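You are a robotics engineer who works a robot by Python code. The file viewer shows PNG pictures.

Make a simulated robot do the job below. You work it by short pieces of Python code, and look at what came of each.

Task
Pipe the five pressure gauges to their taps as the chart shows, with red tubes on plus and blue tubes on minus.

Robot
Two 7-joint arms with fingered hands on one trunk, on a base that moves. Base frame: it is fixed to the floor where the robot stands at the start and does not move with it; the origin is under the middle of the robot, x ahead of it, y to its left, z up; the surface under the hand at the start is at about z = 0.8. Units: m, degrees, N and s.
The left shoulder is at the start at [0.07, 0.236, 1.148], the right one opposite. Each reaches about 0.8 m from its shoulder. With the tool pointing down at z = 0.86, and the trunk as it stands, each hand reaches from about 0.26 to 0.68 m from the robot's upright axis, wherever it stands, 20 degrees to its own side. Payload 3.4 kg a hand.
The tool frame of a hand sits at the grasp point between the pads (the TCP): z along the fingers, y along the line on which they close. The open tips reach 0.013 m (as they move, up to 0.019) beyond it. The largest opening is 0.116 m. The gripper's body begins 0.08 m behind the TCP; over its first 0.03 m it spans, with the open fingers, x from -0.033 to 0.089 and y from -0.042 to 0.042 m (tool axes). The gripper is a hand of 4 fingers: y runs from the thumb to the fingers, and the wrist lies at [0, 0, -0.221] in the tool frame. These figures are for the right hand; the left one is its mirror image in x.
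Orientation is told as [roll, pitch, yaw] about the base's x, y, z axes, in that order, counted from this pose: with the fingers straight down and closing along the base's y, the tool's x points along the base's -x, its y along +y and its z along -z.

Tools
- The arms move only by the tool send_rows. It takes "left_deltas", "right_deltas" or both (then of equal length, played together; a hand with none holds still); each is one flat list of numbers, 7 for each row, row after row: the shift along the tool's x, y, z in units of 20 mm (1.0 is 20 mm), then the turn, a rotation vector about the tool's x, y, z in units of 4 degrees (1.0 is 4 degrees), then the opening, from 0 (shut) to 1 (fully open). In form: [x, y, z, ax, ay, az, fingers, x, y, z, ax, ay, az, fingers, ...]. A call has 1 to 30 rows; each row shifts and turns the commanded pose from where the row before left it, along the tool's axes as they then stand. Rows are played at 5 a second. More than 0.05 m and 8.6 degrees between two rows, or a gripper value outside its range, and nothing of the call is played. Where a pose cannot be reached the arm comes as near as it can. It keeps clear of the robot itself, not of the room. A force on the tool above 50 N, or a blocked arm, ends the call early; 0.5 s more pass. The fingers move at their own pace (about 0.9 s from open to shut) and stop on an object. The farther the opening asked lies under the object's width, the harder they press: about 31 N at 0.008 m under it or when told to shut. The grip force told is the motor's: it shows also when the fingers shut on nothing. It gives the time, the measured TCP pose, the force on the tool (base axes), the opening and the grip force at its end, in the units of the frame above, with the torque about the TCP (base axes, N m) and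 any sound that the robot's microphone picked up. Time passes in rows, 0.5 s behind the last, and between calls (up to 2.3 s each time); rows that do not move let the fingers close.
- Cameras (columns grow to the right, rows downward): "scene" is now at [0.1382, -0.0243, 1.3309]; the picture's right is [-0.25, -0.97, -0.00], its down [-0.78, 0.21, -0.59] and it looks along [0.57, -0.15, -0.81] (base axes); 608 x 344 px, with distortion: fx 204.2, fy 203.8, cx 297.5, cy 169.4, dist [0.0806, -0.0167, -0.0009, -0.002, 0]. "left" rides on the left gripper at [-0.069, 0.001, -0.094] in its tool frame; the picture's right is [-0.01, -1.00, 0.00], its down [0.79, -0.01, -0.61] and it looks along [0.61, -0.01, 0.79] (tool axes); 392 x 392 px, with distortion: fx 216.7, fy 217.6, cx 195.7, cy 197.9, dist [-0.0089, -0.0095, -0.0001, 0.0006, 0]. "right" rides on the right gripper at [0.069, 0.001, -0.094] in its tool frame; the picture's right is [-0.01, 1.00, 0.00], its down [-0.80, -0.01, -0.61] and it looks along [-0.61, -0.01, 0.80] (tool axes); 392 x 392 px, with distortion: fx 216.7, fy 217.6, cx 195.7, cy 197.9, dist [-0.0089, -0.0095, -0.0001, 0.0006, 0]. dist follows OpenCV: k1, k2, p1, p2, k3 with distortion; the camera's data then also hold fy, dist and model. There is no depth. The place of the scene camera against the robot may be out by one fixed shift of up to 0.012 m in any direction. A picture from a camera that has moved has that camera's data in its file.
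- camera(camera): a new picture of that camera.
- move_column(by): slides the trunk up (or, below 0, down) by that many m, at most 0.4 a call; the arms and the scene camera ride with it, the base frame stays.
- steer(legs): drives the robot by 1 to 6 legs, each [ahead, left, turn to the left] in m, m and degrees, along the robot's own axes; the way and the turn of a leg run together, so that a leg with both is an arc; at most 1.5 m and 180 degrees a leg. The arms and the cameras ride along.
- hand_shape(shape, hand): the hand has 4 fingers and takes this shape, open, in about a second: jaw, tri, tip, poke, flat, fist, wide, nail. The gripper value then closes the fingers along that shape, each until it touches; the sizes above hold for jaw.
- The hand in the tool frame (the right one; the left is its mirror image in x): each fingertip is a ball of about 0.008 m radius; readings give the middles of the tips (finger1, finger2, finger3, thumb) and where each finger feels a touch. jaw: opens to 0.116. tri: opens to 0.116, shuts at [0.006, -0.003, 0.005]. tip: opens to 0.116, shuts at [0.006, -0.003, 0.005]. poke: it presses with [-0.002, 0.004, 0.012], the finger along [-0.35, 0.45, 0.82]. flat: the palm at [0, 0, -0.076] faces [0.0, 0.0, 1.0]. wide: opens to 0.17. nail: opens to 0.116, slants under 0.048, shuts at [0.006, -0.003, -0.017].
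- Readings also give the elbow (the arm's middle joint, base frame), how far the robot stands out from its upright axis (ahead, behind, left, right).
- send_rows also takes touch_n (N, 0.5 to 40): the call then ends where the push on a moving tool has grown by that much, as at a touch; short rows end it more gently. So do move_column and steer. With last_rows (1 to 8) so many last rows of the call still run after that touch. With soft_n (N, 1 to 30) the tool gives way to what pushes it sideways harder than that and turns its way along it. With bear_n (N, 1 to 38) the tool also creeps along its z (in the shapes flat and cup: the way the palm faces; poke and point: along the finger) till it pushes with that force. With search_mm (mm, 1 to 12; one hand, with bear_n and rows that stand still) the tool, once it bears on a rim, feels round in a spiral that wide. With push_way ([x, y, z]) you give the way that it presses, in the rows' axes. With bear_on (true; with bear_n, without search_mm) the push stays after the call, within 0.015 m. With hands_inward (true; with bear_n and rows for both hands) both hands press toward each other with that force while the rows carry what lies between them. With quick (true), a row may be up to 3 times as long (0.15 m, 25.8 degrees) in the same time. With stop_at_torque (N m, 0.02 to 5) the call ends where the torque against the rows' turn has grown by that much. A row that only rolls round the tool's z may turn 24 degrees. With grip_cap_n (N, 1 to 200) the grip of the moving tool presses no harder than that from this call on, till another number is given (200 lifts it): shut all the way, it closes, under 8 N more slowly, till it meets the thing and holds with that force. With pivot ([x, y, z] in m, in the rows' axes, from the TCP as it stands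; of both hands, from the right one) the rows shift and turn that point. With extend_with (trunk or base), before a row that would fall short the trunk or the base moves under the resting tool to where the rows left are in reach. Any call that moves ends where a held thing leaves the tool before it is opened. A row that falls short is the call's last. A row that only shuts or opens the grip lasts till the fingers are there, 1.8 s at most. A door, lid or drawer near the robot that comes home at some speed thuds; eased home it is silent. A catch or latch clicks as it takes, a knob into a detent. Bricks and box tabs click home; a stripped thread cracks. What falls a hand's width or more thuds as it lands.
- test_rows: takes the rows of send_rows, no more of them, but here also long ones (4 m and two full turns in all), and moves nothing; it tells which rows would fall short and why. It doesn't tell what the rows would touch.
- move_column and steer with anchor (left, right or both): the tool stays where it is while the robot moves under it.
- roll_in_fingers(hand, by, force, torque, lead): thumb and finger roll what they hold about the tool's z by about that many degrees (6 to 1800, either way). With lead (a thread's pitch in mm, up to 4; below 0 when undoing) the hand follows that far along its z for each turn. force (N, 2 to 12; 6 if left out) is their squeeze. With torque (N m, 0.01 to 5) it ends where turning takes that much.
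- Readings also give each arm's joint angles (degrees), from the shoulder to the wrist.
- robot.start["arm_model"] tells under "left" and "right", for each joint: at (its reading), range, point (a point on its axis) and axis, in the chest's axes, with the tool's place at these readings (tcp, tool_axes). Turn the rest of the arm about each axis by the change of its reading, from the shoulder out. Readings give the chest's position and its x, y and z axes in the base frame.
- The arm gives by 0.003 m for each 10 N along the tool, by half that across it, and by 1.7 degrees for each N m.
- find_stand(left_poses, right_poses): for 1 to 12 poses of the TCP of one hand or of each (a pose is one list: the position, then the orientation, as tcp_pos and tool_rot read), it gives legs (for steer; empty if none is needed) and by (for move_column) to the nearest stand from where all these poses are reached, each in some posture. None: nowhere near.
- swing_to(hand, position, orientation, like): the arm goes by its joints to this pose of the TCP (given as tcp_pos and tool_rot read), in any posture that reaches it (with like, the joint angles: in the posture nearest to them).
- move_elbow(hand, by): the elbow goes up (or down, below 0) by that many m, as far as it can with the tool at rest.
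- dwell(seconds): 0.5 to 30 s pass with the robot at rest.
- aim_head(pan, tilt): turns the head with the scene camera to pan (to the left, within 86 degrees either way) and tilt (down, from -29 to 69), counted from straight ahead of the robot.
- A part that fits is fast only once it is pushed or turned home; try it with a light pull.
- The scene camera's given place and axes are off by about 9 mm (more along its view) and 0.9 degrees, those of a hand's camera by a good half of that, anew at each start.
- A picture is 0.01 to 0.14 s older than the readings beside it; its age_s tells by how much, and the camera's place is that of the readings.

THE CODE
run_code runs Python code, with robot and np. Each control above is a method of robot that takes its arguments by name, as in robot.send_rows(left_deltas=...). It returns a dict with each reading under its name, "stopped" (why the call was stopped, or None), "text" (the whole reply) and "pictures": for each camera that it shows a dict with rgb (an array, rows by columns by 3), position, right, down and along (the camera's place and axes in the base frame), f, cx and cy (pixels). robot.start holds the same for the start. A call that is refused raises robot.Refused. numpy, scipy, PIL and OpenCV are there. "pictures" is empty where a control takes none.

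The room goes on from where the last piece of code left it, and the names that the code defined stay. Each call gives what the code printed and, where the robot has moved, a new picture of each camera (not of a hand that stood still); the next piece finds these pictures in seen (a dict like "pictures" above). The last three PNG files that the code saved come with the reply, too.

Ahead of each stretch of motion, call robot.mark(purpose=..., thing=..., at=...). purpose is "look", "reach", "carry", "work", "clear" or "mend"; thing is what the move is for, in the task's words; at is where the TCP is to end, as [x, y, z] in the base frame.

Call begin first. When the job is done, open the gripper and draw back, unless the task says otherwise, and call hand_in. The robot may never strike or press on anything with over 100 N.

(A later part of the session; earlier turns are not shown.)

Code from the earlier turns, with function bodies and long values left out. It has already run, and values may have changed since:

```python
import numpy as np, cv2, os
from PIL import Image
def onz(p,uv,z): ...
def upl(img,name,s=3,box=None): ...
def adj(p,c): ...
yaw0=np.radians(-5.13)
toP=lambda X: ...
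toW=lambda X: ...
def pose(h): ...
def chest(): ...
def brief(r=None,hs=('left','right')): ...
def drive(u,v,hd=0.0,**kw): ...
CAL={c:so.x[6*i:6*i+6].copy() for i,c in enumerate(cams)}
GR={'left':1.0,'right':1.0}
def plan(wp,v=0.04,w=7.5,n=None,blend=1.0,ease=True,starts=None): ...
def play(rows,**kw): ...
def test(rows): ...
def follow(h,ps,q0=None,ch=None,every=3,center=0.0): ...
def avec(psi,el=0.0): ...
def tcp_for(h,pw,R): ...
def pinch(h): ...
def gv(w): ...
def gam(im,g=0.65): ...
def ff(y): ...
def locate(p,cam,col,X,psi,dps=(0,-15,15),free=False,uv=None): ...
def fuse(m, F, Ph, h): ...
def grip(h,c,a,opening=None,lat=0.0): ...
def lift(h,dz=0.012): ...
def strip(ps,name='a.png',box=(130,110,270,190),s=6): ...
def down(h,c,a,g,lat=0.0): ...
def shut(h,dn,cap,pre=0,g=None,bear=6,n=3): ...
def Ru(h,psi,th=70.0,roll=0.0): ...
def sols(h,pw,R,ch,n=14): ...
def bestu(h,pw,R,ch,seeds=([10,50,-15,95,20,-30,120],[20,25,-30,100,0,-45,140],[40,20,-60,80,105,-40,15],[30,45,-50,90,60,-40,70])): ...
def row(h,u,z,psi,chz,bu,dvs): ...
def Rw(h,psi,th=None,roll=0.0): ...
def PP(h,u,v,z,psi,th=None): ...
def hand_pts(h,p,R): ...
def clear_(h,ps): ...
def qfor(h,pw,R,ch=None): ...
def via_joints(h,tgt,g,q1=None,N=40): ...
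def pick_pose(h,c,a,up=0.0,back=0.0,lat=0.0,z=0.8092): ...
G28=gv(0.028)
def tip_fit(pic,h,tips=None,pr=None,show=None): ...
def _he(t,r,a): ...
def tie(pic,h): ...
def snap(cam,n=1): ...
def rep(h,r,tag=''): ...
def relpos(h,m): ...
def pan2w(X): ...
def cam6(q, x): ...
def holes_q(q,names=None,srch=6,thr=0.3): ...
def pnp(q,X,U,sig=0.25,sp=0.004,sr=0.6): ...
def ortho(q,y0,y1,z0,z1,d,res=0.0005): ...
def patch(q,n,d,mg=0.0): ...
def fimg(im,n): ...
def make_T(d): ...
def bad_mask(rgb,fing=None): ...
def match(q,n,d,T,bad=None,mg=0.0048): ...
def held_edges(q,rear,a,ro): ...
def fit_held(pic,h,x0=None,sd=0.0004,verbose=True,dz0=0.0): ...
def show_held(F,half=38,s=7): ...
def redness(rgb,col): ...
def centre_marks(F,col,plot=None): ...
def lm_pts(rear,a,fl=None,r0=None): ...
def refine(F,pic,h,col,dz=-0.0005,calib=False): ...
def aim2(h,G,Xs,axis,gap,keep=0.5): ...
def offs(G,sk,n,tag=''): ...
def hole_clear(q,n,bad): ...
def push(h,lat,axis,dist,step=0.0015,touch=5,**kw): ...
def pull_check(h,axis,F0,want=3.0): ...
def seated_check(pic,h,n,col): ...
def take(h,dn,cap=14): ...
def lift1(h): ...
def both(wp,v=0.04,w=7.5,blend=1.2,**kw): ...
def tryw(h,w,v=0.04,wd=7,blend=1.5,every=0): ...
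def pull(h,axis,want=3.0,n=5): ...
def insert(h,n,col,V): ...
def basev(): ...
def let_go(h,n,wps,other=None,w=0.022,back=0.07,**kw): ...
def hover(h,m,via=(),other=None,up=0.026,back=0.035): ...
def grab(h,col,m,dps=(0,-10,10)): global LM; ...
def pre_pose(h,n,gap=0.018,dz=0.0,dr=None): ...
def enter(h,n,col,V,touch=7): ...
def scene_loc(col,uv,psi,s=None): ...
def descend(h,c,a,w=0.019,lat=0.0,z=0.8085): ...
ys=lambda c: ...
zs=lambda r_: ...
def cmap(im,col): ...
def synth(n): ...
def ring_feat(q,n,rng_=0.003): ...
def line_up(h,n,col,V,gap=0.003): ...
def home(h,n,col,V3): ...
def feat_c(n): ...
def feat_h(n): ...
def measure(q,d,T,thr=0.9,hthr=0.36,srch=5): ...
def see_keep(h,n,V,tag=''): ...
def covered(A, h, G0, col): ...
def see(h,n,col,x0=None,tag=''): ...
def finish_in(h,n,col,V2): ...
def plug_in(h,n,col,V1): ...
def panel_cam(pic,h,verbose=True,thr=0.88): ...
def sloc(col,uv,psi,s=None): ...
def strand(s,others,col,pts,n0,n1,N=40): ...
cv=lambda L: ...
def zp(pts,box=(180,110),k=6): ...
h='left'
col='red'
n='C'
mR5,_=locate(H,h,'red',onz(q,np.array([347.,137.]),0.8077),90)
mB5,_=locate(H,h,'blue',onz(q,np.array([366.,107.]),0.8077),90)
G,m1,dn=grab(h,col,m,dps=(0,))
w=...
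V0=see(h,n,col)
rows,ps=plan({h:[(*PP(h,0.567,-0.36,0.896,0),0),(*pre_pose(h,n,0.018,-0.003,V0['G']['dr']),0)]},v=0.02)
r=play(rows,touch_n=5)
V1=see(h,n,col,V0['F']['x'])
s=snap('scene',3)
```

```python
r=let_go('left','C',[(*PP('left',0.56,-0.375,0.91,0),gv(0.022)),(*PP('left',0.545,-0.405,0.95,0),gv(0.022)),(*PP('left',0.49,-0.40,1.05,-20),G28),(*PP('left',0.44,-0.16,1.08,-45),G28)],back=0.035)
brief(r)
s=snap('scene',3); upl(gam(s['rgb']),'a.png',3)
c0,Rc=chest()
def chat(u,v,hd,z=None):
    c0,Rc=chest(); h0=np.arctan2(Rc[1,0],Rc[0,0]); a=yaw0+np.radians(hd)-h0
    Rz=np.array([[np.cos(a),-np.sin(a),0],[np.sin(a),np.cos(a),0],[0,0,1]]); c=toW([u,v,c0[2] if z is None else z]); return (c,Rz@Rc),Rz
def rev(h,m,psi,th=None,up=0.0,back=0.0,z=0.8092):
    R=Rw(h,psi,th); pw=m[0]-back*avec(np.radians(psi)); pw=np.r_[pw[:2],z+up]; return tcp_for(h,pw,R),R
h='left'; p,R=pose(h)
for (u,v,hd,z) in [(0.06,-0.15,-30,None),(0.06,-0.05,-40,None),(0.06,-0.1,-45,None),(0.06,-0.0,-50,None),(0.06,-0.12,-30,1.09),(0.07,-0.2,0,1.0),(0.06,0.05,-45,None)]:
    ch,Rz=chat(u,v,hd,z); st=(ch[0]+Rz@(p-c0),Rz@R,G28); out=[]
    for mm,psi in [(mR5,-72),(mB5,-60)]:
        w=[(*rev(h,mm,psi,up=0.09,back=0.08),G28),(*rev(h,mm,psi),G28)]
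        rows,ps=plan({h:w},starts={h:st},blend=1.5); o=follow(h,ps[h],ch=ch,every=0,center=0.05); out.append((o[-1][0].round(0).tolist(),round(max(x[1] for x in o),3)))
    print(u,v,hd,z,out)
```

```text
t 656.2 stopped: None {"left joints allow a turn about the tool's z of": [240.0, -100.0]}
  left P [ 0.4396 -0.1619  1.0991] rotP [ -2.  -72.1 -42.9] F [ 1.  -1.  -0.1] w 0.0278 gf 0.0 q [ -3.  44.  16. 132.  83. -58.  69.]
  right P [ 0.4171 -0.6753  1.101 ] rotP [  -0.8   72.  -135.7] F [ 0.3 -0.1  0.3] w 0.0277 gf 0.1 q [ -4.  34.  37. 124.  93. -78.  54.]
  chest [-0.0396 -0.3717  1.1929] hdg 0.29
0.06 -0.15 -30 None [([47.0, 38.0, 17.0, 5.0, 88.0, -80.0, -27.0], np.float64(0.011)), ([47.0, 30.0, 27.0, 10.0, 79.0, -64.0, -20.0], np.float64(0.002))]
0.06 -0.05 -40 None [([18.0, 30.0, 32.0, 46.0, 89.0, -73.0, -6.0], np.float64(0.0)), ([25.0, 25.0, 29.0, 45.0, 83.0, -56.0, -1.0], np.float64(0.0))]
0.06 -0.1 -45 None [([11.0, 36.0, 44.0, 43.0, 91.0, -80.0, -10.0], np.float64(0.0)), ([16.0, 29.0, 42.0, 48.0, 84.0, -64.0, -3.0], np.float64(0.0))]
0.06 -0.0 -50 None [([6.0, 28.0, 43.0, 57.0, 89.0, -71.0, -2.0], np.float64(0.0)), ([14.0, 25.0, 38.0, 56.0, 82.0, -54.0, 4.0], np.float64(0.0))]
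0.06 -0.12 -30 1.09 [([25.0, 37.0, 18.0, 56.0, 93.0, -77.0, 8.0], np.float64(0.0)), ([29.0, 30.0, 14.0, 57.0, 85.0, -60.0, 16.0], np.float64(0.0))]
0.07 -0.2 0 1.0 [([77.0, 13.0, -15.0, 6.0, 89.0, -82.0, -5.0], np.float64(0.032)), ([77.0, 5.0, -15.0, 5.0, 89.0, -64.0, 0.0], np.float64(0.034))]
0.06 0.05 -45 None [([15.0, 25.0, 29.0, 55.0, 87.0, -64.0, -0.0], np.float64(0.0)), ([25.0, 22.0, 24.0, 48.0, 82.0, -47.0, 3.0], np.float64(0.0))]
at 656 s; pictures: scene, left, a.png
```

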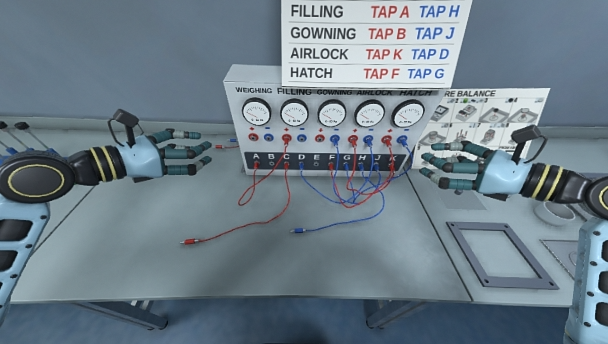

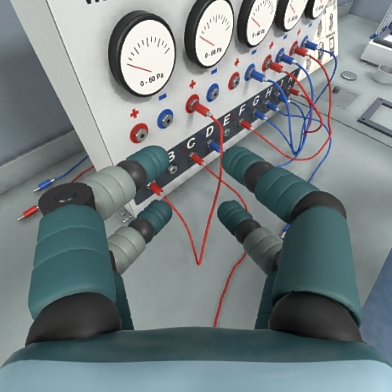

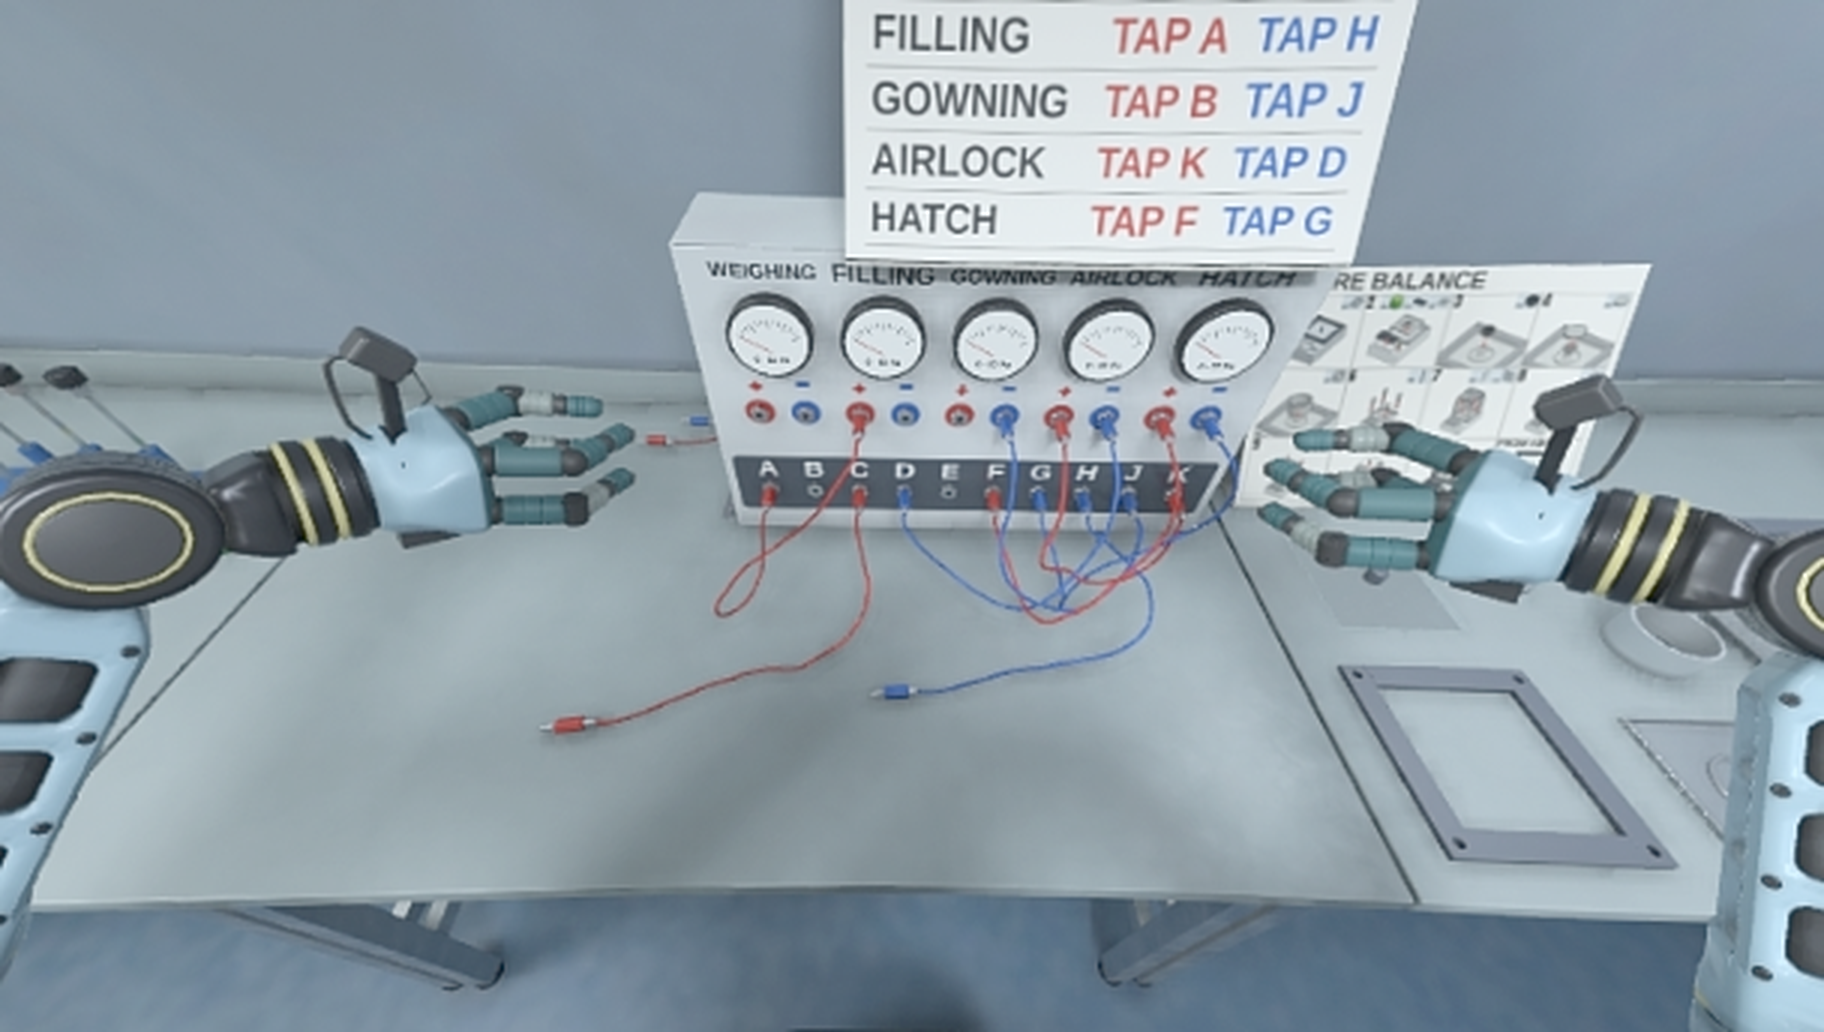

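```python
STAND=(0.035,-0.04,-48)
ch,Rz=chat(*STAND); c0,Rc=chest()
p1,R1=PP(h,0.36,0.09,1.06,-22)
rows,ps=plan({h:[(p1,R1,G28)]}); o=follow(h,ps[h],every=0,center=0.05); q1=o[-1][0]; print(q1.round(0))
st=(ch[0]+Rz@(p1-c0),Rz@R1,G28); print('after drive',toP(st[0]))
for mm,psi in [(mR5,-72),(mB5,-60)]:
    w=[(*rev(h,mm,psi,up=0.08,back=0.06),G28),(*rev(h,mm,psi),G28),(*PP(h,0.77,0.04,0.86,-72),0),(*PP(h,0.70,0.17,0.90,-80),0),(*PP(h,0.56,0.22,0.90,-95),0),(*PP(h,0.42,0.20,0.81,-105),0)]
    rows,ps=plan({h:w},starts={h:st},blend=1.5); o=follow(h,ps[h],q0=q1,ch=ch,every=3,center=0.05); print()
```

```text
[-18.  28.  61. 121.  93. -77.  50.]
after drive [ 0.6461 -0.0326  1.0795]
    0 [ 0.654 -0.029  1.069] [-18.  28.  60. 118.  93. -77.  47.] e 0.000 0.0 wr [0.58 0.17 1.14] el [0.33 0.21 0.97]
    3 [ 0.716 -0.     0.984] [-12.  31.  55.  94.  94. -77.  26.] e 0.000 0.0 wr [0.65 0.2  1.05] el [0.35 0.2  0.97]
    6 [0.774 0.009 0.891] [  2.  36.  47.  60.  94. -78.   4.] e 0.000 0.0 wr [0.71 0.21 0.96] el [0.41 0.17 0.99]
    9 [0.78  0.002 0.853] [  9.  36.  46.  49.  90. -79.  -4.] e 0.000 0.0 wr [0.72 0.2  0.92] el [0.42 0.15 0.99]
    12 [0.738 0.098 0.898] [ -6.  41.  58.  55.  97. -92.  -2.] e 0.000 0.0 wr [0.69 0.3  0.97] el [0.4 0.2 1. ]
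    15 [0.666 0.18  0.919] [ -21.   43.   69.   53.  105. -107.   -7.] e 0.000 0.0 wr [0.64 0.39 0.99] el [0.37 0.25 1.02]
    18 [0.556 0.213 0.911] [ -45.   38.   67.   63.  122. -112.  -18.] e 0.000 0.0 wr [0.58 0.42 0.98] el [0.31 0.29 1.04]
    21 [0.456 0.204 0.853] [ -51.   25.   60.   73.  119. -112.  -30.] e 0.000 0.0 wr [0.5  0.41 0.92] el [0.24 0.29 1.03]
    23 [0.42  0.198 0.829] [ -52.   21.   57.   74.  116. -112.  -35.] e 0.000 0.0 wr [0.47 0.4  0.9 ] el [0.22 0.29 1.03]

    0 [ 0.656 -0.033  1.069] [-17.  28.  60. 119.  92. -76.  48.] e 0.000 0.0 wr [0.58 0.17 1.14] el [0.33 0.21 0.97]
    3 [ 0.731 -0.032  0.991] [-10.  29.  51. 100.  87. -69.  34.] e 0.000 0.0 wr [0.64 0.16 1.06] el [0.35 0.19 0.96]
    6 [ 0.807 -0.039  0.904] [  4.  30.  43.  72.  85. -62.  17.] e 0.000 0.0 wr [0.7  0.14 0.97] el [0.4  0.14 0.97]
    9 [ 0.826 -0.059  0.841] [ 17.  31.  42.  47.  84. -63.  -1.] e 0.000 0.0 wr [0.73 0.13 0.91] el [0.43 0.11 0.98]
    12 [0.774 0.033 0.876] [  4.  37.  51.  55.  91. -82.  -1.] e 0.000 0.0 wr [0.71 0.23 0.94] el [0.41 0.17 0.99]
    15 [0.719 0.132 0.908] [-10.  43.  63.  53. 100. -97.  -4.] e 0.000 0.0 wr [0.67 0.34 0.98] el [0.4  0.22 1.01]
    18 [0.628 0.194 0.919] [ -27.   41.   71.   57.  108. -111.   -9.] e 0.000 0.0 wr [0.62 0.4  0.99] el [0.35 0.26 1.02]
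    21 [0.522 0.213 0.895] [ -48.   33.   65.   67.  123. -112.  -21.] e 0.000 0.0 wr [0.55 0.42 0.96] el [0.28 0.3  1.04]
    24 [0.431 0.2   0.837] [ -52.   23.   58.   74.  117. -112.  -33.] e 0.000 0.0 wr [0.48 0.4  0.91] el [0.23 0.29 1.03]
    25 [0.42  0.198 0.829] [ -52.   21.   57.   74.  116. -112.  -35.] e 0.000 0.0 wr [0.47 0.4  0.9 ] el [0.22 0.29 1.03]
at 656 s; pictures: none, as the robot has not moved
```

```python
robot.mark(purpose='reach',thing='red tube behind the panel, for tap B',at=[float(x) for x in rev(h,mR5,-72)[0]])
r=both({h:[(p1,R1,G28)]}); brief(r,[h])
r=drive(*STAND); brief(r)
s=snap('scene',4); upl(gam(s['rgb']),'a.png',3)
pl=snap('left',4); upl(gam(pl['rgb']),'b.png',2)
```

```text
t 659.1 stopped: None {"left joints allow a turn about the tool's z of": [220.0, -120.0]}
  left P [0.3617 0.0904 1.0817] rotP [  0.7 -71.9 -22.7] F [-0.   0.3  0.2] w 0.0278 gf 0.0 q [-22.  31.  61. 120.  96. -74.  49.]
  chest [-0.0412 -0.3699  1.1942] hdg 0.29
t 661.8 stopped: None {}
  left P [ 0.639  -0.0436  1.0807] rotP [  0.7 -71.9 -70.6] F [-0.9  0.4 -0.5] w 0.0278 gf 0.1 q [-22.  31.  61. 121.  96. -73.  49.]
  right P [ 0.1092 -0.5999  1.0998] rotP [ -0.8  71.9 176.5] F [ 0.8 -0.   0. ] w 0.0277 gf 0.1 q [ -4.  34.  37. 124.  93. -78.  54.]
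  chest [ 0.0277 -0.0563  1.1952] hdg -47.43
at 662 s; pictures: scene, right, left, a.png, b.png
```

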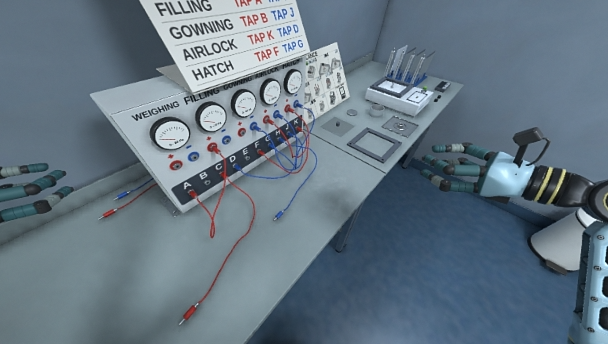

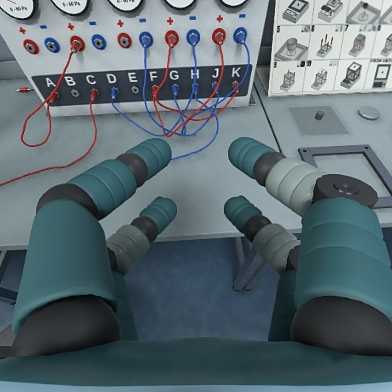

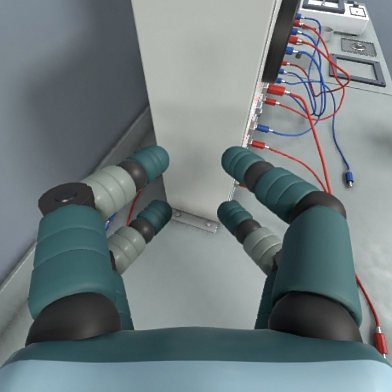

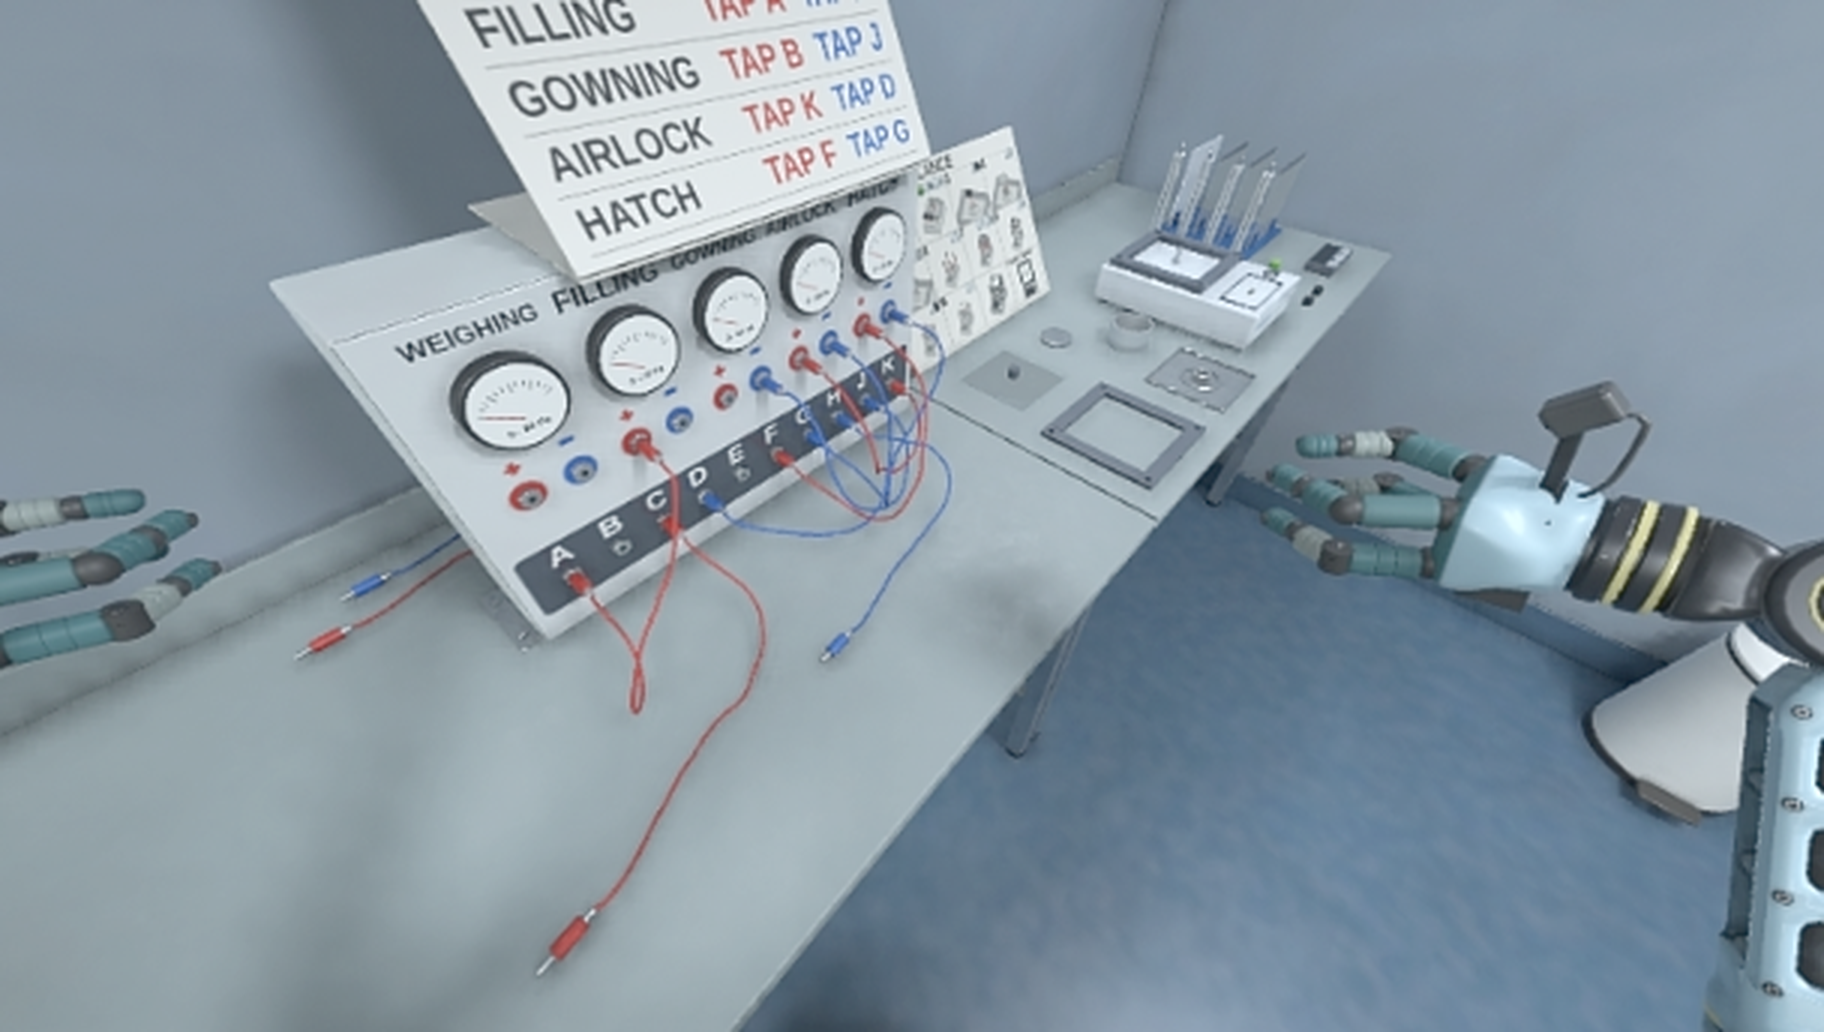

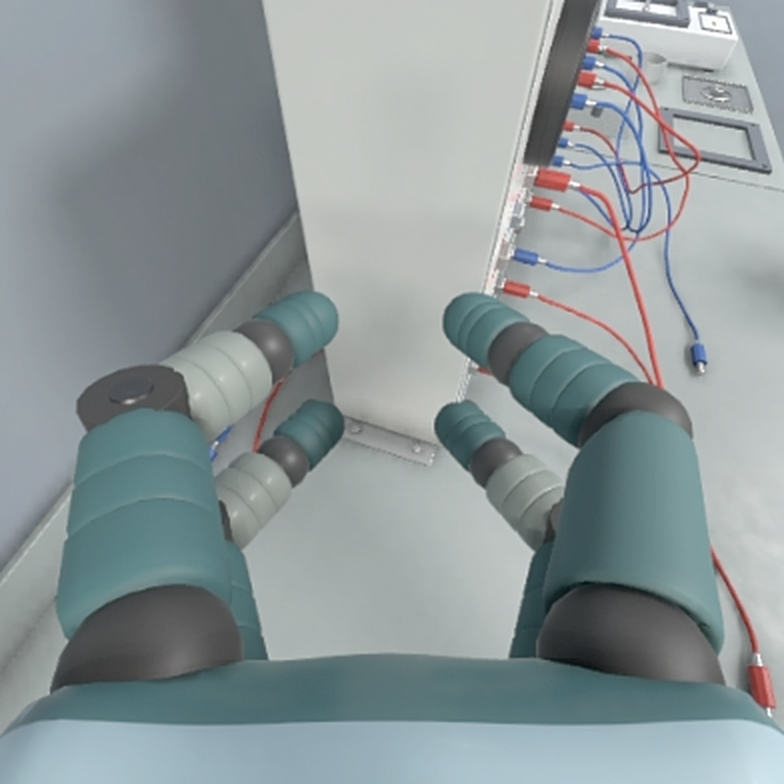

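```python
ms=sloc('red',(109,213.5),91,s)
PSI=-76
w=[(*rev(h,mR5,PSI,up=0.09,back=0.06),G28),(*rev(h,mR5,PSI,up=0.026,back=0.03),G28)]
rows=tryw(h,w+[(*rev(h,mR5,PSI),G28)],every=3)
r=both({h:w}); brief(r,[h])
H=snap(h,4); m,i1=locate(H,h,'red',mR5[0],91,dps=(0,-10,10)); Image.fromarray(i1).save('a.png'); upl(gam(H['rgb']),'b.png',3)
```

```text
plug [ 0.7899 -0.0287  0.8077] psi 91.2 el -0.0 roll 5.5 rms 0.21 fr 0.75 blob off 0 px
    0 [ 0.647 -0.04   1.071] [-19.  30.  60. 118.  94. -76.  47.] e 0.000 0.0 wr [0.58 0.16 1.14] el [0.32 0.21 0.98]
    3 [ 0.708 -0.008  0.999] [-12.  33.  55.  93.  96. -80.  27.] e 0.000 0.0 wr [0.65 0.19 1.07] el [0.35 0.19 0.98]
    6 [0.769 0.018 0.918] [  4.  43.  46.  54.  97. -85.   2.] e 0.000 0.0 wr [0.72 0.22 0.99] el [0.42 0.17 1.01]
    9 [ 0.788 -0.024  0.838] [ 32.  46.  38.  11.  83. -82. -23.] e 0.001 0.1 wr [0.74 0.18 0.91] el [0.48 0.11 1.06]
    10 [ 0.79  -0.032  0.829] [ 35.  47.  33.   5.  87. -81. -27.] e 0.006 0.3 wr [0.73 0.17 0.9 ] el [0.49 0.11 1.07]
11 rows; end q [ 35.  47.  33.   5.  87. -81. -27.] max e 0.006 | left hand would fall short: row 11 (row 11: the arm is stretched; short by 0.014 m and 0.0 degrees; the last pose is in reach with the trunk moved by 
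t 664.5 stopped: None {"left joints allow a turn about the tool's z of": [150.0, -180.0]}
  left P [ 0.7828 -0.0037  0.8552] rotP [ -0.3 -72.3 -75.7] F [-0.1 -0.1 -0.6] w 0.0278 gf 0.0 q [ 18.  46.  33.  28.  99. -82. -14.]
  chest [ 0.0284 -0.0546  1.1933] hdg -47.42
  plug [ 0.7912 -0.0322  0.8076] psi 91.3 el 0.1 roll 5.8 rms 0.09 fr 0.85 blob off 3 px
at 664 s; pictures: scene, left, a.png, b.png
```

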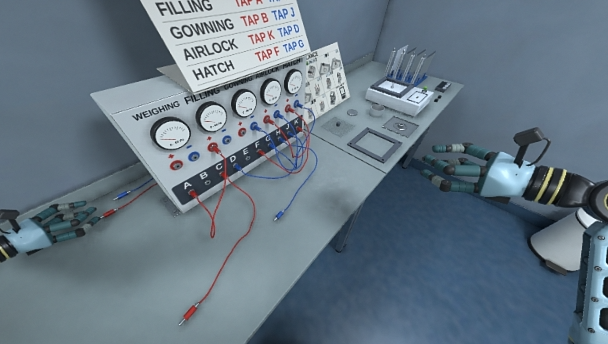

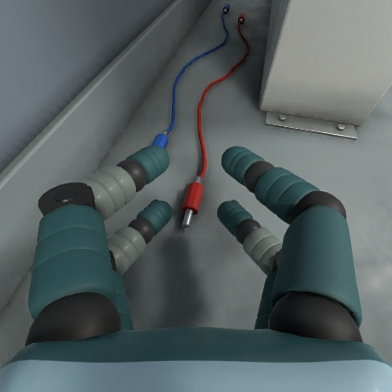

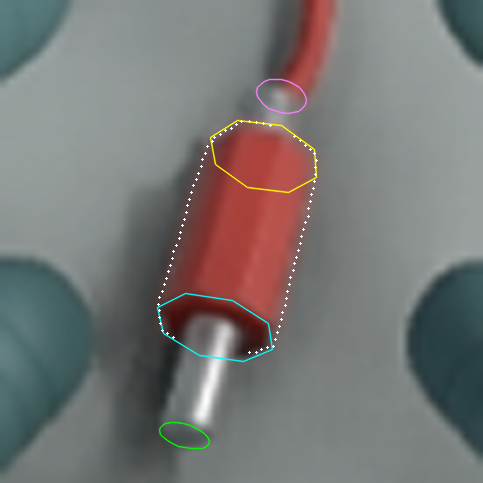

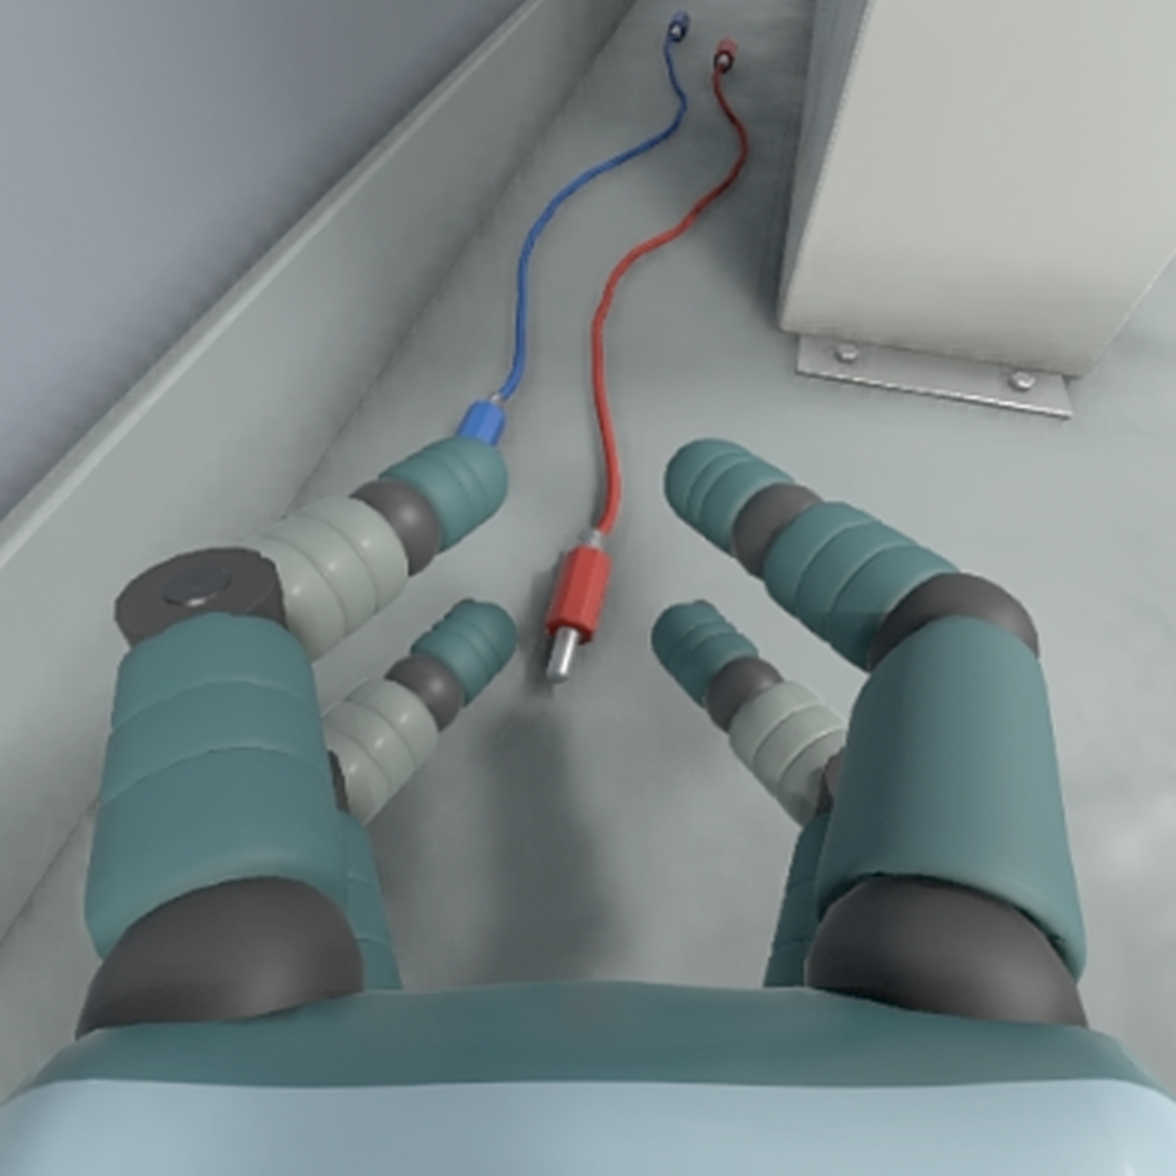

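```python
for psi,th in [(-70,72),(-72,64),(-68,68),(-75,58),(-65,72)]:
    print(psi,th,end=' '); rows=tryw(h,[(*rev(h,m,psi,th,z=0.8085),gv(0.022))],v=0.017)
qq=adj(H,CAL[h]); print('far ends',toP(onz(qq,np.array([242,18.]),0.8077)),toP(onz(qq,np.array([226.5,8.5]),0.8077)),'corner',toP(onz(qq,np.array([260,109.]),0.801)),'tab',toP(onz(qq,np.array([266,124.]),0.803)))
```

```text
-70 72 4 rows; end q [ 18.  36.  43.  36.  86. -75. -11.] max e 0.000 | every row is in reach
-72 64 4 rows; end q [ 17.  38.  37.  42.  84. -74.  -3.] max e 0.000 | every row is in reach
-68 68 4 rows; end q [ 13.  35.  41.  46.  85. -71.  -3.] max e 0.000 | every row is in reach
-75 58 4 rows; end q [ 19.  41.  31.  41.  81. -74.  -0.] max e 0.000 | every row is in reach
-65 72 4 rows; end q [ 12.  32.  45.  47.  87. -70.  -5.] max e 0.000 | every row is in reach
far ends [ 0.8059 -0.4774  0.8077] [ 0.8456 -0.5278  0.8077] corner [ 0.7462 -0.184   0.801 ] tab [ 0.7376 -0.1536  0.803 ]
at 664 s; pictures: scene
```

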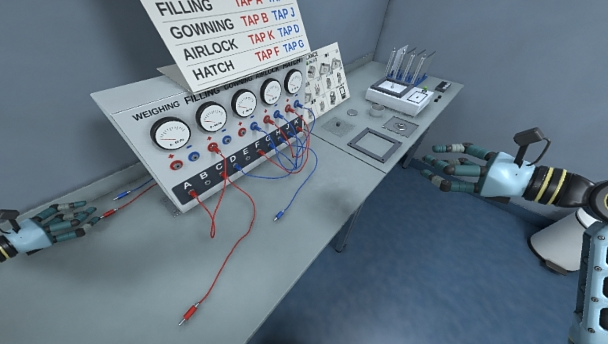

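```python
def grab_rev(h,m,psi,w=0.024,th=None):
    tp,Rg=rev(h,m,psi,th,z=0.8085); p,R=pose(h); g=gv(w)
    rows,ps=plan({h:[(tp+[0,0,0.013]+(p-tp)*[0.12,0.12,0],Rg,max(g,GR[h]-0.04)),(tp,Rg,g)]},v=0.017,w=5,blend=0.8)
    assert 'every row' in test(rows)['text']
    r=play(rows); print('  down: pinch',toP(pinch(h)),'F',toP(r[h+'_contact_force']).round(1),r.get(h+'_touch'),r['stopped'],'off',toP(pinch(h)-m[0]).round(4))
    P1=snap(h,2)
    if np.linalg.norm((pinch(h)-m[0])[:2])>0.004 or r[h+'_finger_force']>1: print('OFF'); strip([P1],'b.png',box=(135,130,265,260),s=4); return False
    dn=[float(v) for v in Rg.T@np.array([0,0,-1.])]
    take(h,dn); r=lift1(h); P4=snap(h,2); strip([P1,P4],'b.png',box=(135,130,265,260),s=4); return True
okk=grab_rev(h,m,-70)
w=[(*PP(h,0.775,0.05,0.86,-68),0),(*PP(h,0.72,0.19,0.95,-68),0),(*PP(h,0.60,0.245,1.08,-64),0),(*PP(h,0.48,0.235,0.93,-58),0),(*PP(h,0.44,0.22,0.825,-55),0)]
rows=tryw(h,w,every=3,v=0.03)
```

```text
down: pinch [ 0.7916 -0.0319  0.8088] F [-0.1 -0.4  0.3] None None off [0.0005 0.0003 0.0012]
  shut pinch [ 0.7907 -0.0325  0.8071] F [-1.4 -0.4  3.9] gf 14.2 w 0.001 tips [[-0.0191, 0.0054, 0.0042], [0.019, 0.0091, 0.0038], [0.0194, -0.0158, 0.0048], [-0.0196, -0.0035, 0.003]] touch [None, [0.0185, 0.0037, 0.0041], [0.0194, -0.011, 0.0085], None] None None
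  lift pinch [ 0.7926 -0.0322  0.8175] F [-0.3  0.3 -0.1] gf 22.1 w 0.0018 tips [[-0.0191, 0.0054, 0.0042], [0.0194, 0.008, 0.0036], [0.0191, -0.0144, 0.0044], [-0.0188, -0.0024, 0.0031]] touch [None, [0.0194, 0.0033, 0.004], [0.0185, -0.0092, 0.0062], None] None None
    0 [ 0.791 -0.025  0.842] [ 14.  39.  39.  40.  94. -74.  -8.] e 0.000 0.0 wr [0.72 0.17 0.91] el [0.43 0.13 1.  ]
    3 [0.776 0.044 0.878] [  3.  39.  52.  52.  92. -81.  -1.] e 0.000 0.0 wr [0.7  0.24 0.95] el [0.41 0.16 0.99]
    6 [0.75  0.115 0.922] [ -7.  41.  63.  58.  96. -89.   3.] e 0.000 0.0 wr [0.67 0.31 0.99] el [0.39 0.2  1.  ]
    9 [0.72  0.181 0.968] [-16.  44.  75.  59.  99. -97.   6.] e 0.000 0.0 wr [0.64 0.38 1.04] el [0.38 0.23 1.02]
    12 [0.668 0.213 1.027] [ -26.   39.   88.   75.  104. -101.   17.] e 0.000 0.0 wr [0.58 0.41 1.1 ] el [0.33 0.25 1.02]
    15 [0.611 0.238 1.083] [ -33.   35.   99.   86.  110. -106.   27.] e 0.000 0.0 wr [0.52 0.43 1.15] el [0.3  0.26 1.02]
    18 [0.557 0.24  1.044] [ -36.   21.  100.   95.  113. -104.   24.] e 0.000 0.0 wr [0.46 0.43 1.11] el [0.24 0.25 1.  ]
    21 [0.503 0.235 0.976] [ -38.    5.   97.  100.  114. -102.   13.] e 0.000 0.0 wr [0.39 0.42 1.04] el [0.17 0.22 0.98]
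    24 [0.462 0.227 0.901] [-39.  -5.  91.  97. 111. -99.  -1.] e 0.000 0.0 wr [0.35 0.4  0.97] el [0.13 0.18 0.98]
    27 [0.441 0.219 0.844] [-39.  -9.  87.  92. 109. -97. -11.] e 0.000 0.0 wr [0.32 0.39 0.91] el [0.12 0.17 0.98]
28 rows; end q [-39.  -9.  87.  92. 109. -97. -11.] max e 0.000 | every row is in reach
at 669 s; pictures: scene, left, b.png
```

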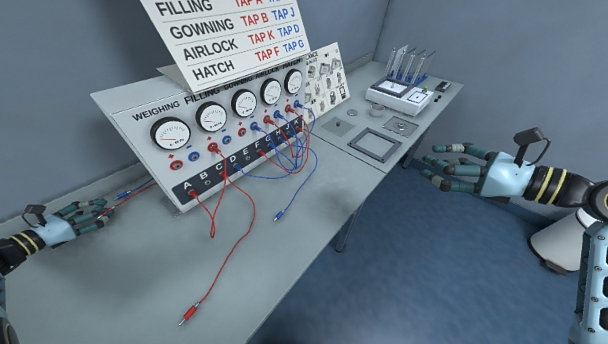

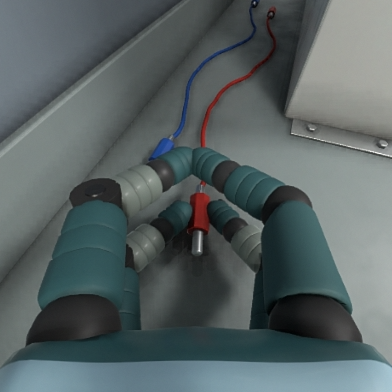

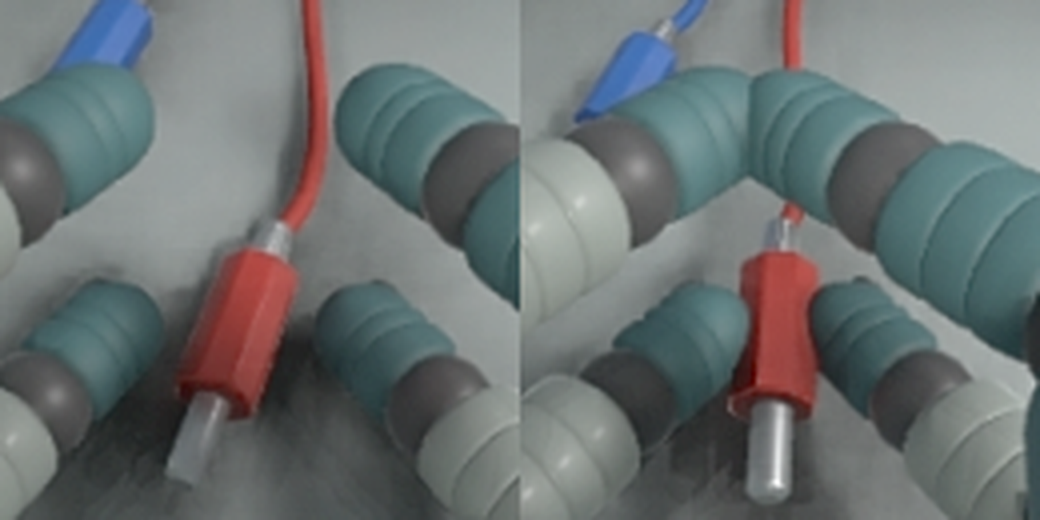

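```python
robot.mark(purpose='carry',thing='red tube, out from behind the panel',at=[float(x) for x in PP(h,0.44,0.22,0.811,-55)[0]])
w=[(*PP(h,0.775,0.05,0.86,-68),0),(*PP(h,0.725,0.19,0.95,-68),0),(*PP(h,0.60,0.245,1.08,-64),0),(*PP(h,0.48,0.235,0.93,-58),0),(*PP(h,0.445,0.22,0.85,-55),0),(*PP(h,0.44,0.22,0.814,-55),0)]
rows=tryw(h,w,v=0.03); assert 'every row' in test(rows)['text']
r=play(rows); brief(r,[h])
s=snap('scene',6); upl(gam(s['rgb']),'a.png',3)
pl=snap('left',4); upl(gam(pl['rgb']),'b.png',3)
```

```text
28 rows; end q [-39.  -9.  86.  90. 109. -96. -13.] max e 0.000 | every row is in reach
t 675.7 stopped: None {'left_touch': [None, [0.0188, 0.0046, 0.0043], [0.019, -0.0097, 0.0049], None], "left joints allow a turn about the tool's z of": [160.0, -200.0]}
  left P [0.4366 0.2164 0.8348] rotP [  0.7 -71.9 -55.6] F [ 0.5  0.7 -0.8] w 0.0018 gf 22.1 q [-36.  -9.  89.  90. 106. -99. -12.]
  chest [ 0.0273 -0.0556  1.1943] hdg -47.42
at 676 s; pictures: scene, left, a.png, b.png
```

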